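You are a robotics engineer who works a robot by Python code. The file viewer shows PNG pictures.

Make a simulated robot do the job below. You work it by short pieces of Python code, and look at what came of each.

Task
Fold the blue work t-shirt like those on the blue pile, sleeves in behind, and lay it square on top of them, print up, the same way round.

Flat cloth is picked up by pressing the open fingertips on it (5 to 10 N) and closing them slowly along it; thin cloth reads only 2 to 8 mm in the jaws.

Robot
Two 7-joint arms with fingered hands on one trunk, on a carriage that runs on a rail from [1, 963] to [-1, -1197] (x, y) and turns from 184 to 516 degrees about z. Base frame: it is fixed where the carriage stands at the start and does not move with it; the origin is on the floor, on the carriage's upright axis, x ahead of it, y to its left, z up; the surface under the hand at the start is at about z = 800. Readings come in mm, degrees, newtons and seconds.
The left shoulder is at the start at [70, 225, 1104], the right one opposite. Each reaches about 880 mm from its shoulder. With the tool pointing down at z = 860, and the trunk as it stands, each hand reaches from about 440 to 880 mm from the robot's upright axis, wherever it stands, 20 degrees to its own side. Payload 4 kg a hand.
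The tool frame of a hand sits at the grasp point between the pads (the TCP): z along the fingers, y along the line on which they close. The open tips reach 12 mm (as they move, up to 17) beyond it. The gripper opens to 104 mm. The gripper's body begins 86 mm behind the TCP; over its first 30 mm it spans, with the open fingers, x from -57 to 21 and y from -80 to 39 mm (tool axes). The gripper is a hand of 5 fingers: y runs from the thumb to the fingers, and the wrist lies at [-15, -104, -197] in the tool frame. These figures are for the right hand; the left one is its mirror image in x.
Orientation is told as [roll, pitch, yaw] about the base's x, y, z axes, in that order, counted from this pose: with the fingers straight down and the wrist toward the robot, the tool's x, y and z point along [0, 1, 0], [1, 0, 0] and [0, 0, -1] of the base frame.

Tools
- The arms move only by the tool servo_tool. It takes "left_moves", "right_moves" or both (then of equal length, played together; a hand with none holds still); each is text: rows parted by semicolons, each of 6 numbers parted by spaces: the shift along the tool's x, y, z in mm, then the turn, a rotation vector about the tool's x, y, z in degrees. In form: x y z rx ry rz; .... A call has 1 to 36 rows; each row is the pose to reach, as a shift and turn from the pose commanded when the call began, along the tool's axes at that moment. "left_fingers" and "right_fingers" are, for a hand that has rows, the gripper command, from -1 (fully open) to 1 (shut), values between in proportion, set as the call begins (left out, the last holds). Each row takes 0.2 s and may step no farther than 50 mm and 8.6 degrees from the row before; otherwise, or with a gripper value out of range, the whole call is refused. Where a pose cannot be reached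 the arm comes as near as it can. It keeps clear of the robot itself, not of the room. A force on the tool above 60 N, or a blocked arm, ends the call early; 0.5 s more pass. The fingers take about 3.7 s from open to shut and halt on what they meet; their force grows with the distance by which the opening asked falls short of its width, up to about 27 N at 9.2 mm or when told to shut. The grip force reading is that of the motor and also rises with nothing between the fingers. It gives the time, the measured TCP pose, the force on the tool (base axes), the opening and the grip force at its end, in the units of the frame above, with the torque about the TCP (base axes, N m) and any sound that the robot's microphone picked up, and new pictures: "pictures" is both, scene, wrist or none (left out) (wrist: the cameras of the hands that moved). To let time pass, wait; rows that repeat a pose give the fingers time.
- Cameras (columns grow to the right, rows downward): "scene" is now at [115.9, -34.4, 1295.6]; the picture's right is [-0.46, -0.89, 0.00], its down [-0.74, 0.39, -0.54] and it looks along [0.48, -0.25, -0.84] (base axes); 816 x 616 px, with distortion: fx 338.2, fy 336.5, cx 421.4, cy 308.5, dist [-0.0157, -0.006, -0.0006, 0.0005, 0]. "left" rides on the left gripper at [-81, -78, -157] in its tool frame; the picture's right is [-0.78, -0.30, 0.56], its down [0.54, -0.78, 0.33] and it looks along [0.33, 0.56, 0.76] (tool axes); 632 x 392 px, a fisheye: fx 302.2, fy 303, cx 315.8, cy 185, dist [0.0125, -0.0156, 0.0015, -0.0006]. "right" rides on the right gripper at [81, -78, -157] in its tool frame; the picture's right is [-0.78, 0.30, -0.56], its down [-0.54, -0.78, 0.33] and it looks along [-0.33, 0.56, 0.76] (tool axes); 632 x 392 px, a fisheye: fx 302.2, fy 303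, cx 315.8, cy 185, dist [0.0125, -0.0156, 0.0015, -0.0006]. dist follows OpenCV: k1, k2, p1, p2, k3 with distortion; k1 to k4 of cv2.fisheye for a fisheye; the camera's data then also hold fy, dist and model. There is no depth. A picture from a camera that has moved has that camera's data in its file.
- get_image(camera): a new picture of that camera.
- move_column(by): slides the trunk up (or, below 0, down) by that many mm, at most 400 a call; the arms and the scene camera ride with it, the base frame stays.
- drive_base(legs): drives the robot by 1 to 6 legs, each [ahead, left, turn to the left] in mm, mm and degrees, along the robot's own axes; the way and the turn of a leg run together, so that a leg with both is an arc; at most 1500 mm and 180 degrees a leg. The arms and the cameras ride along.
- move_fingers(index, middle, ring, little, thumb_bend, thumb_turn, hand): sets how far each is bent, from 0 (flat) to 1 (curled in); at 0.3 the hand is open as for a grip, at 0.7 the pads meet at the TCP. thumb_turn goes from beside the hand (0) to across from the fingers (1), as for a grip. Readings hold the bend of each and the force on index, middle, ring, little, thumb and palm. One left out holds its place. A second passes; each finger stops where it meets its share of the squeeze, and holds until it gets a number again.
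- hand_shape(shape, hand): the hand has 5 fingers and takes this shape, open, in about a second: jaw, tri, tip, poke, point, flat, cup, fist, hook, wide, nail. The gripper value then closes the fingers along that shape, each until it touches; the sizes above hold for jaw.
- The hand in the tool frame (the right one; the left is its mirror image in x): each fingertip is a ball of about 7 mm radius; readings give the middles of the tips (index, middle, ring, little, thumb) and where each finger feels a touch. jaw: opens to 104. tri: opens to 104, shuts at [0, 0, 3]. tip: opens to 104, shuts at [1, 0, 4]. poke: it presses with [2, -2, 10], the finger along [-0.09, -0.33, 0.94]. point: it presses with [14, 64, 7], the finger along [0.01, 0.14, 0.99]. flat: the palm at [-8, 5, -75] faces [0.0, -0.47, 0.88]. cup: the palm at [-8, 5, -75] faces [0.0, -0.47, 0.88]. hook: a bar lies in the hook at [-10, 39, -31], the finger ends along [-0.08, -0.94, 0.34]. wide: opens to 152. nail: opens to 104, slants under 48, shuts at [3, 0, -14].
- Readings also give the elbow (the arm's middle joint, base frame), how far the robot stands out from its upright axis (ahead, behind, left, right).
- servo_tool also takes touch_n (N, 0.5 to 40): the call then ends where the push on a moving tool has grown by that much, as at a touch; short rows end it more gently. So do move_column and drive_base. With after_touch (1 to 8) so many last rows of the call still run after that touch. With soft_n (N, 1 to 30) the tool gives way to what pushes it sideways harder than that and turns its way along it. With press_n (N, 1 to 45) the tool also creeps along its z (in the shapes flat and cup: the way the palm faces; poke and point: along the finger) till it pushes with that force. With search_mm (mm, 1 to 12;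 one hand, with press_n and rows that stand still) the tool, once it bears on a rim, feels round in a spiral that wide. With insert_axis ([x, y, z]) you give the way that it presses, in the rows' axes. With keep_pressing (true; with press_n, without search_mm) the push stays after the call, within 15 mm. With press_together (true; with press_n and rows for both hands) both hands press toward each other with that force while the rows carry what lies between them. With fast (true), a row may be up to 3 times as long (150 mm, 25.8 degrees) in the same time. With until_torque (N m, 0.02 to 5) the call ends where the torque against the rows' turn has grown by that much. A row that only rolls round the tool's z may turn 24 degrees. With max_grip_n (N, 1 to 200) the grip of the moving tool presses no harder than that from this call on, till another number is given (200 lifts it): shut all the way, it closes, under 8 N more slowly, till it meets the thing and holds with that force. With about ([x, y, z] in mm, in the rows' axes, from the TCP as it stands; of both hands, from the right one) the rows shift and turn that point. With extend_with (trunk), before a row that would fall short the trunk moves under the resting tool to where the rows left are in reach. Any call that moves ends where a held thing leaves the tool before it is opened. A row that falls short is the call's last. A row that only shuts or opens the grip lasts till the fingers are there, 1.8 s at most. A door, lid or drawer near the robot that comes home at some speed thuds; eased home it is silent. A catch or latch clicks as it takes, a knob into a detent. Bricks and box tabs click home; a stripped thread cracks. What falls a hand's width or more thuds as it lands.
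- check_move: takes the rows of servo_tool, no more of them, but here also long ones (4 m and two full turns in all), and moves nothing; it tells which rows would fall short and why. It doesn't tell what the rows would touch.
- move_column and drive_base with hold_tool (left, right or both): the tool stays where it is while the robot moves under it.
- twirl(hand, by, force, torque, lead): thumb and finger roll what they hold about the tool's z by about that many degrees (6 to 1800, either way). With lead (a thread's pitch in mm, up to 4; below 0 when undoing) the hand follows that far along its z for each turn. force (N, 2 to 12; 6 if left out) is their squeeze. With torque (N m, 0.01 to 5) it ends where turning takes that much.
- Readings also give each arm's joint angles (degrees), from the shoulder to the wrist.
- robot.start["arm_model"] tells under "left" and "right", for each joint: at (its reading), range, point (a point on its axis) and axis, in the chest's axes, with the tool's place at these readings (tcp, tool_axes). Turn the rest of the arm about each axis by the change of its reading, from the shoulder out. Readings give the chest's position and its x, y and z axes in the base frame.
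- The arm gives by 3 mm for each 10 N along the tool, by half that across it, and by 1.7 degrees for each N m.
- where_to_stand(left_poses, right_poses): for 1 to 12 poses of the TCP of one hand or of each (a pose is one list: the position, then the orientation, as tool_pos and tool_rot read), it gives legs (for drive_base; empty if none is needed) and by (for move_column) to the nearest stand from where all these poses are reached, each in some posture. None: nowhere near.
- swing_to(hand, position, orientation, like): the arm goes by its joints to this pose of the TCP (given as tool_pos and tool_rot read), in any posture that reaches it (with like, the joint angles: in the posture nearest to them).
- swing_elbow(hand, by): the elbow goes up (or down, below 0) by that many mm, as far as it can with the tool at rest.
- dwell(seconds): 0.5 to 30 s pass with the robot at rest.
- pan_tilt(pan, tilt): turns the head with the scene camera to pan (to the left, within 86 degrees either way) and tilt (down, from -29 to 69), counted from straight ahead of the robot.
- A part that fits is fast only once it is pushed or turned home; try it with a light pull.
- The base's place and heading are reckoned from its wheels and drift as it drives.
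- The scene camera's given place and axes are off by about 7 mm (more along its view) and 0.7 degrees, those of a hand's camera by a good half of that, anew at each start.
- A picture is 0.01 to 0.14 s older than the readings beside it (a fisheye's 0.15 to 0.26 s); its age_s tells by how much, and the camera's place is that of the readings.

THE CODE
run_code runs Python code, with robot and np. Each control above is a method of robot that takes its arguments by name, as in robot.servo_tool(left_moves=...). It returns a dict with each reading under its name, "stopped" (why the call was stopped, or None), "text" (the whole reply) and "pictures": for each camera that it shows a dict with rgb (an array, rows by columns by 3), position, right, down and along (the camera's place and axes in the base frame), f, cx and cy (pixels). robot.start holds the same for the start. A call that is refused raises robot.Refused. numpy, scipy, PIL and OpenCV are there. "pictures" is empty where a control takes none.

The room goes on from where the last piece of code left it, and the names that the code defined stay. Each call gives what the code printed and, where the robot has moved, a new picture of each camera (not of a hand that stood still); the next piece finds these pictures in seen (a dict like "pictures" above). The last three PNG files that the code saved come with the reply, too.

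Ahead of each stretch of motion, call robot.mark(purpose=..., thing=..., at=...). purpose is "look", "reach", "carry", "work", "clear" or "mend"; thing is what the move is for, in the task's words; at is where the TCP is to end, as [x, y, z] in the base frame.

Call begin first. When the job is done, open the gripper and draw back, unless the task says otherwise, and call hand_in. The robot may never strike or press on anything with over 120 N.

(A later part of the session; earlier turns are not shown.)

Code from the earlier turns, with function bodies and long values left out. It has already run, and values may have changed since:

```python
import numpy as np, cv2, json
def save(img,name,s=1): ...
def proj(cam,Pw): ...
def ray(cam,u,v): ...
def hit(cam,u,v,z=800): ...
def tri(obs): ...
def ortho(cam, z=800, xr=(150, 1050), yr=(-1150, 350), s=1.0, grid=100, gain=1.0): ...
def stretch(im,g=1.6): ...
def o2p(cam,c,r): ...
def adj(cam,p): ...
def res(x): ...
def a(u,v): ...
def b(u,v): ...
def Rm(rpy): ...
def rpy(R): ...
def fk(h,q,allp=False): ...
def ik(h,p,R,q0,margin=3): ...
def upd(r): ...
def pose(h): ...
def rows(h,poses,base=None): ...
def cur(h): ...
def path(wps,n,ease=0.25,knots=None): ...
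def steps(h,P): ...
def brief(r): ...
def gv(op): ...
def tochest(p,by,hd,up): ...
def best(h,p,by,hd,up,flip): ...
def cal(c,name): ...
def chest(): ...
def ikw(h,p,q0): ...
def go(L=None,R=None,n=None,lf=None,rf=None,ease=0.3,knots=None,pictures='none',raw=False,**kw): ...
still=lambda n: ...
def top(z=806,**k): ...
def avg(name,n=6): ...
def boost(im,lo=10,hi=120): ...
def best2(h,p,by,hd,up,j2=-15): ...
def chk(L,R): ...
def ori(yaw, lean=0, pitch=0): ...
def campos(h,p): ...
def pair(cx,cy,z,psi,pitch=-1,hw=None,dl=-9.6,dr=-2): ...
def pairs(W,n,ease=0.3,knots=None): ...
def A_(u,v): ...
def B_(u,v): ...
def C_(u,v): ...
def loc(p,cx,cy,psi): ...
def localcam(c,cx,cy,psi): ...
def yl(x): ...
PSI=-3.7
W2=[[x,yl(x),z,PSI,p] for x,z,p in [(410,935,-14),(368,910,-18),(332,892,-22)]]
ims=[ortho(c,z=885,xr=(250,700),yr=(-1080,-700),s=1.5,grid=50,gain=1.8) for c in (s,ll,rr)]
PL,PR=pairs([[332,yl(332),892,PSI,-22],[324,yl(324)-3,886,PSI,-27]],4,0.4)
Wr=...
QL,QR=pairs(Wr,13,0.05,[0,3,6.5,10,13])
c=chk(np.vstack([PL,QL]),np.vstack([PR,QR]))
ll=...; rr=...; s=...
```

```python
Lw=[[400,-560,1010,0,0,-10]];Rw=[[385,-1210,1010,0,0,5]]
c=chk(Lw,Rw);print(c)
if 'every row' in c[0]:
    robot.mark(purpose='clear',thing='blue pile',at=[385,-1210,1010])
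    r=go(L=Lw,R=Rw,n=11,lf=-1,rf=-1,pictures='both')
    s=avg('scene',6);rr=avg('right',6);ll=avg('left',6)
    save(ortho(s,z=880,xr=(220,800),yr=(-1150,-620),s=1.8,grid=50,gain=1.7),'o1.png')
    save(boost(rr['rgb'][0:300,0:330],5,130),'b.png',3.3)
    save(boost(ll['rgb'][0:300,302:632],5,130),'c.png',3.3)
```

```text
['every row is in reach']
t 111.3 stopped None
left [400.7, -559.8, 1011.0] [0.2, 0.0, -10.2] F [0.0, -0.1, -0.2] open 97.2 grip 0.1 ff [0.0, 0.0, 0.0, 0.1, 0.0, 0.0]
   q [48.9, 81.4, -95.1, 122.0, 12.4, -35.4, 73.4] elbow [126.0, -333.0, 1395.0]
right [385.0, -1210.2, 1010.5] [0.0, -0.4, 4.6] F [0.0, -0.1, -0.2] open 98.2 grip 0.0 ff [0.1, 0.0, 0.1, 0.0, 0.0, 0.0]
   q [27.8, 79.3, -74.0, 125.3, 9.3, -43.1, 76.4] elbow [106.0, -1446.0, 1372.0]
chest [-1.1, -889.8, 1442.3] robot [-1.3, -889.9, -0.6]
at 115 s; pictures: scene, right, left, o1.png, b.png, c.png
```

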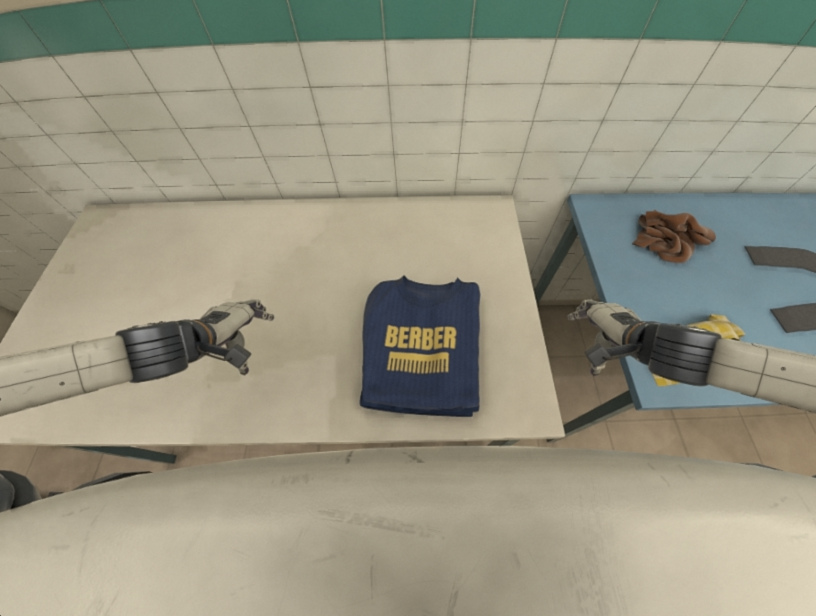

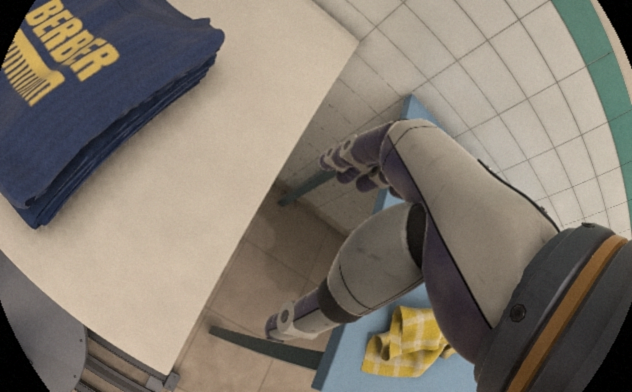

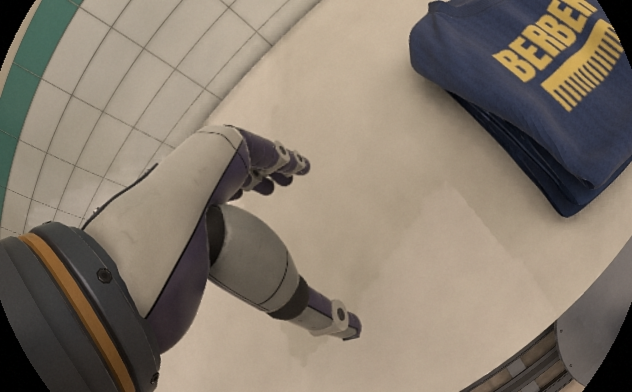

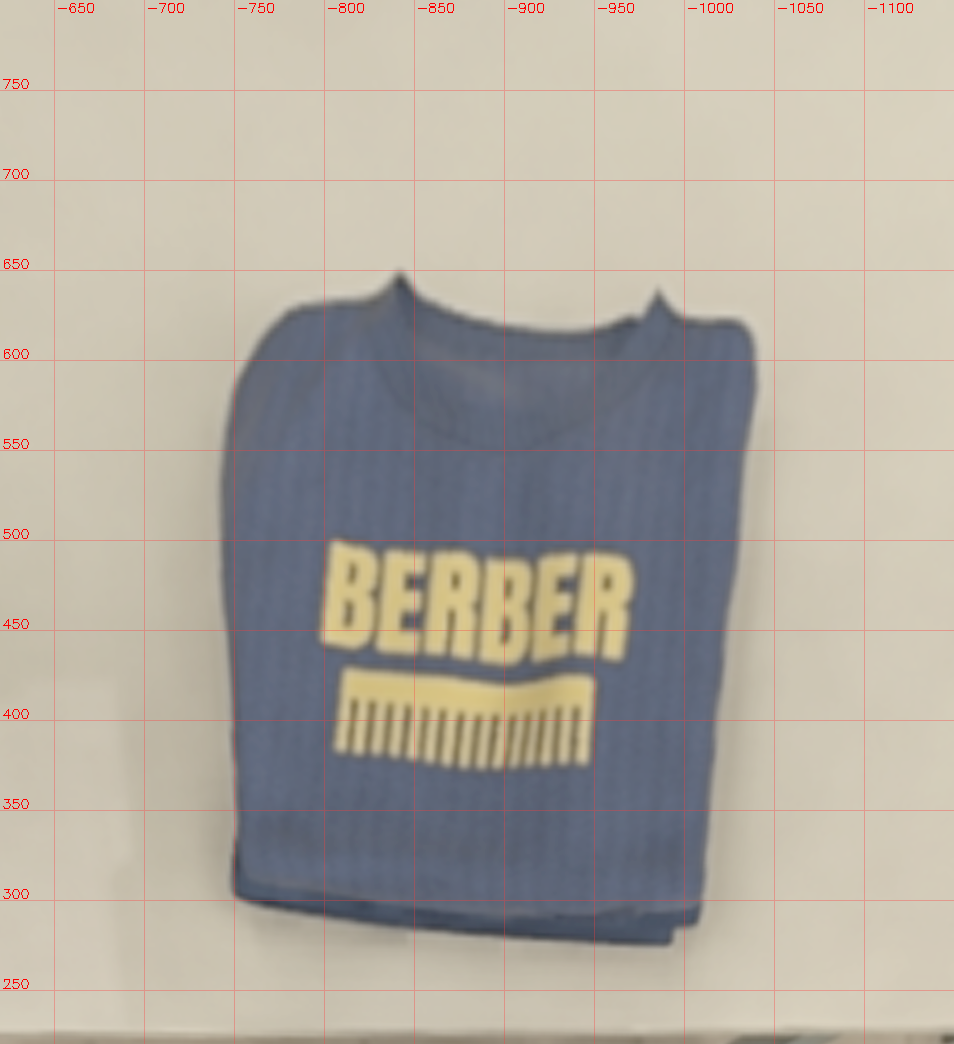

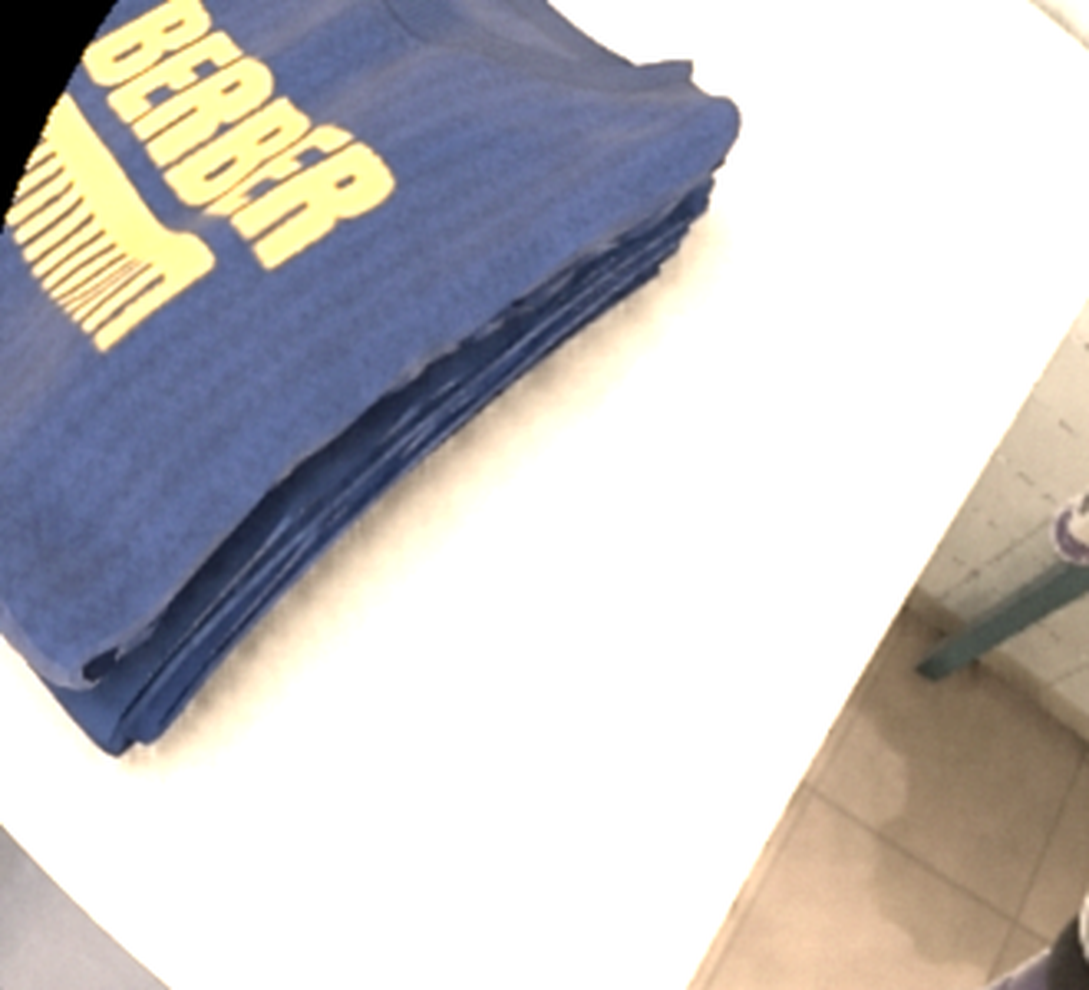

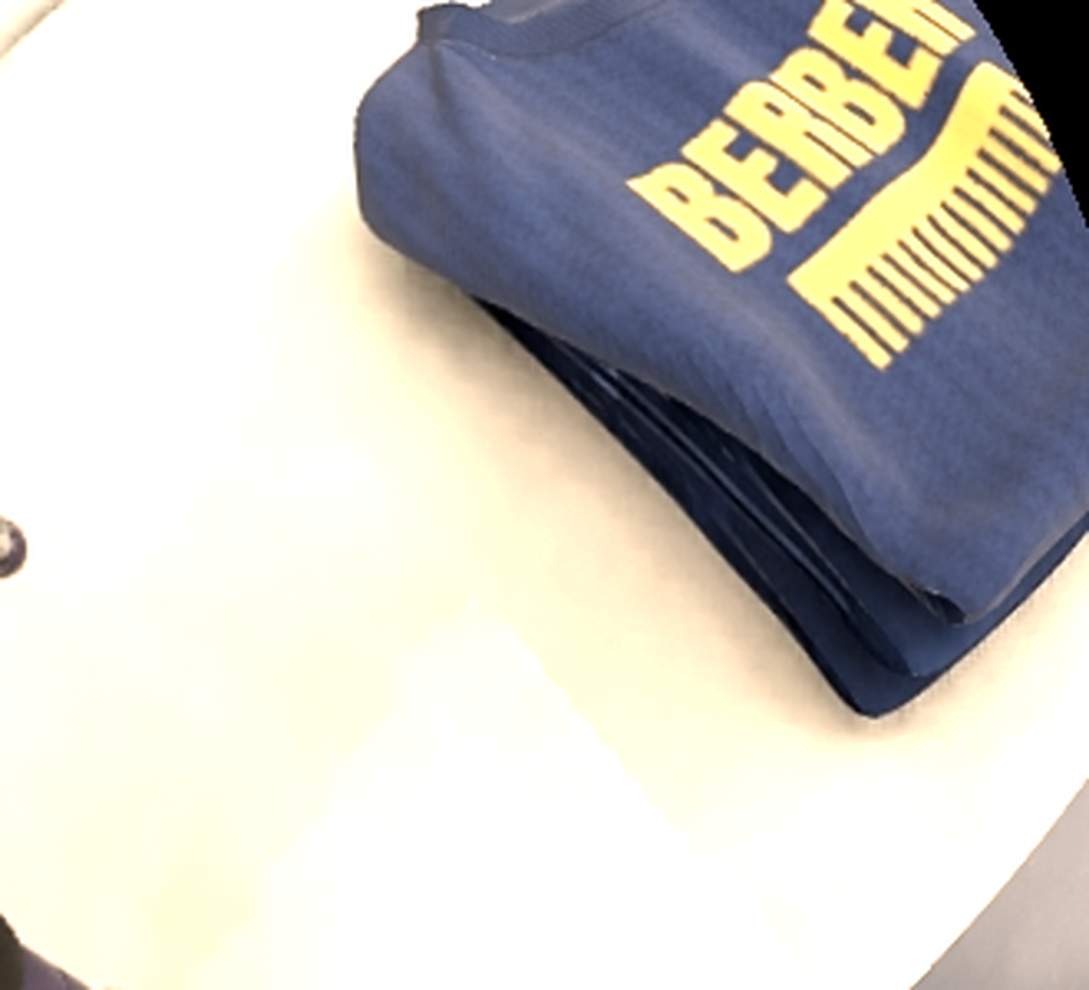

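```python
def mask(c,thr=8):
    im=c['rgb'].astype(int);m=((im[...,2]-im[...,0])>thr)|((im[...,0]-im[...,2])>70)|(im.sum(-1)<70)
    return cv2.morphologyEx(m.astype(np.uint8),cv2.MORPH_CLOSE,np.ones((5,5),np.uint8))
ms,ml,mr=mask(s),mask(ll),mask(rr)
def inside(c,m,P):
    uv=proj(c,P);u=np.round(uv[...,0]).astype(int);v=np.round(uv[...,1]).astype(int)
    ok=(u>=0)&(v>=0)&(u<m.shape[1])&(v<m.shape[0])
    out=np.ones(u.shape,bool);out[ok]=m[v[ok],u[ok]]>0;return out
for x in [350,400,450,500,540,570,600,620]:
    Y,Z=np.meshgrid(np.arange(-800,-690,1.),np.arange(801,900,1.))
    P=np.stack([np.full_like(Y,x),Y,Z],-1);ins=inside(s,ms,P)&inside(ll,ml,P)
    if ins.any():
        i=np.argmax(np.where(ins,Y,-1e9));print(x,'outermost y',Y.flat[i],'z',Z.flat[i],' pile edge',round(-746-(x-307)*0.059))
ims=[ortho(c,z=850,xr=(250,700),yr=(-900,-660),s=2,grid=50,gain=2) for c in (s,ll)]
save(np.hstack(ims),'a.png')
save(boost(ll['rgb'][0:140,390:540],5,110),'c.png',7)
save(boost(s['rgb'][265:425,345:495],5,120),'b.png',6)
```

```text
350 outermost y -739.0 z 807.0  pile edge -749
400 outermost y -740.0 z 821.0  pile edge -751
450 outermost y -741.0 z 829.0  pile edge -754
500 outermost y -740.0 z 846.0  pile edge -757
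540 outermost y -744.0 z 852.0  pile edge -760
570 outermost y -744.0 z 851.0  pile edge -762
600 outermost y -749.0 z 842.0  pile edge -763
620 outermost y -756.0 z 836.0  pile edge -764
at 115 s; pictures: a.png, c.png, b.png
```

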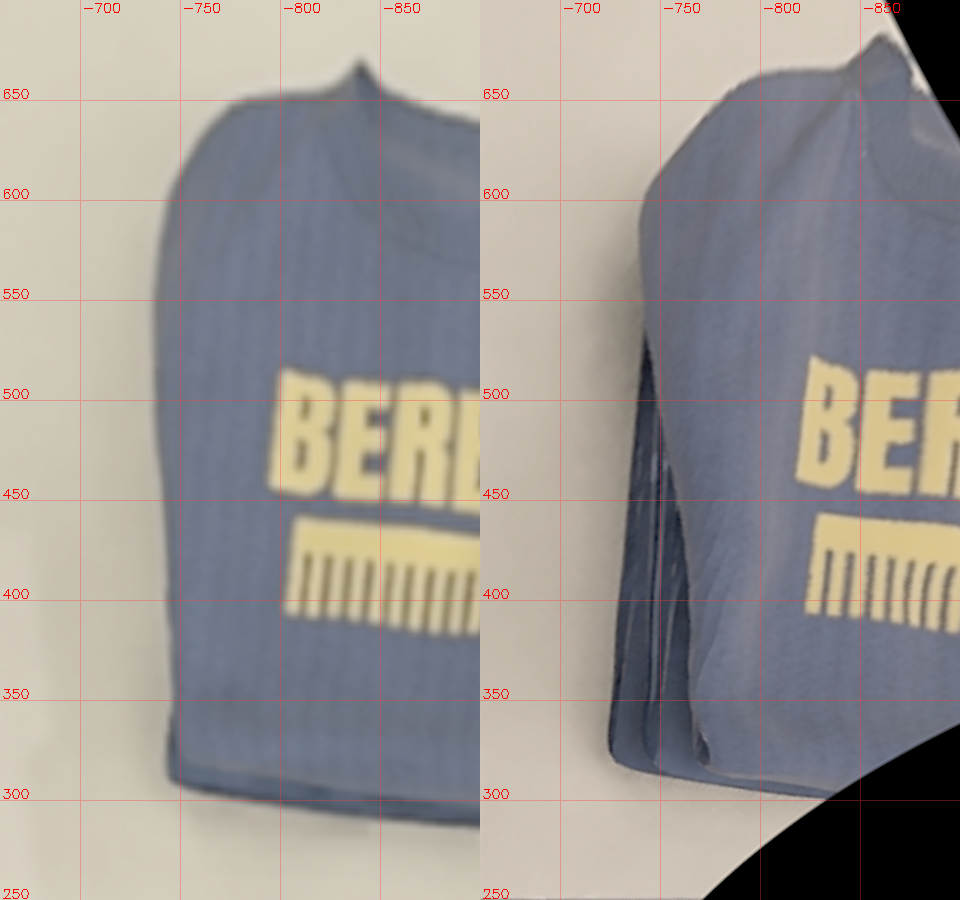

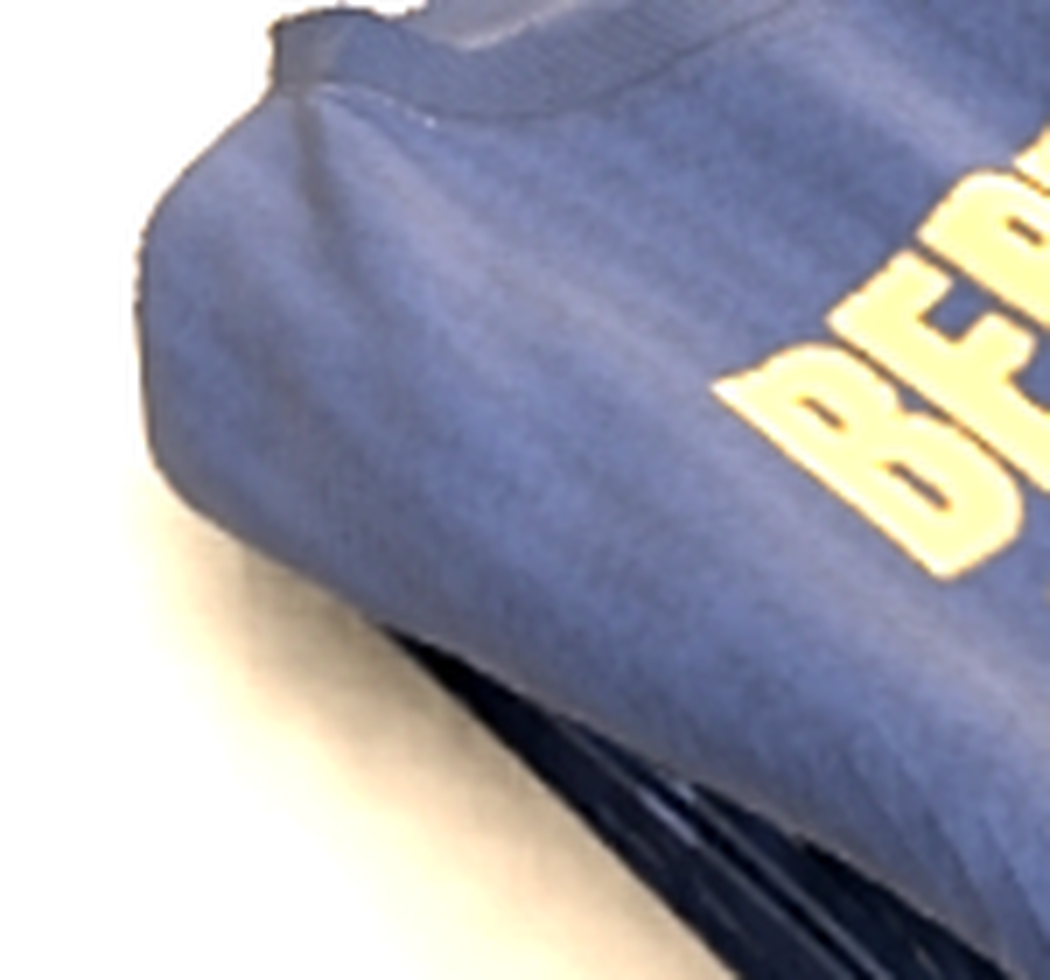

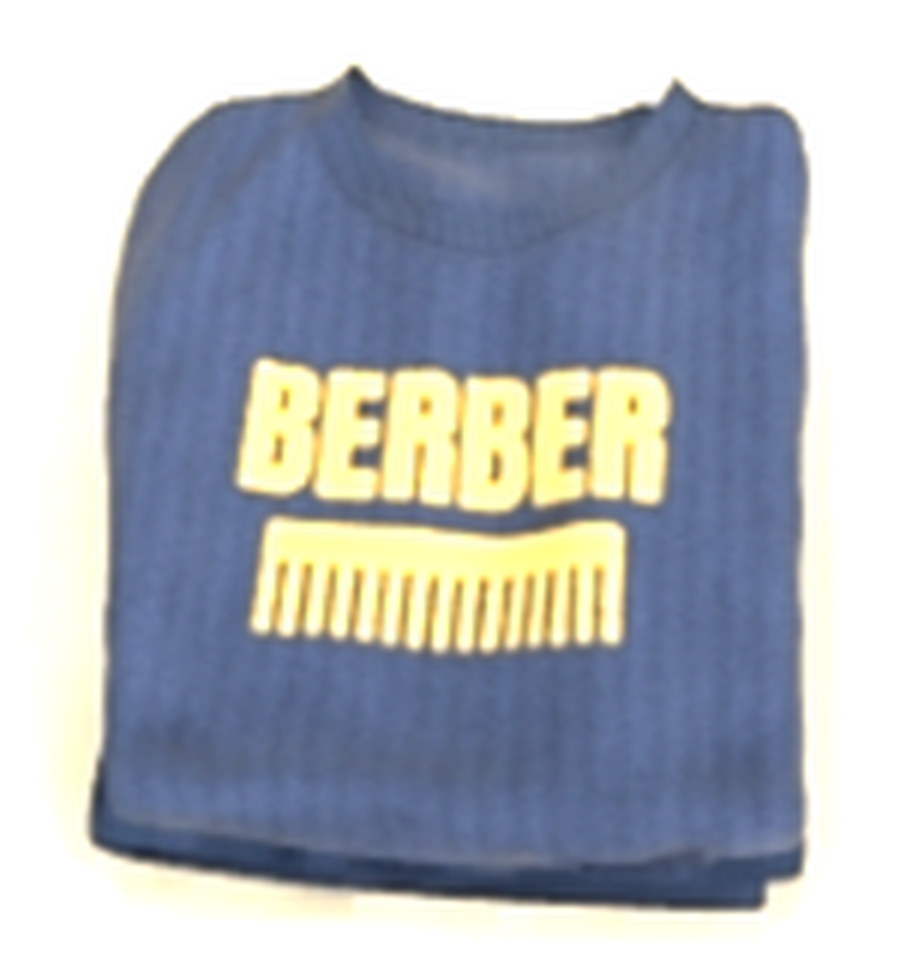

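Request:
hand_in()

```text
Handed in.
```

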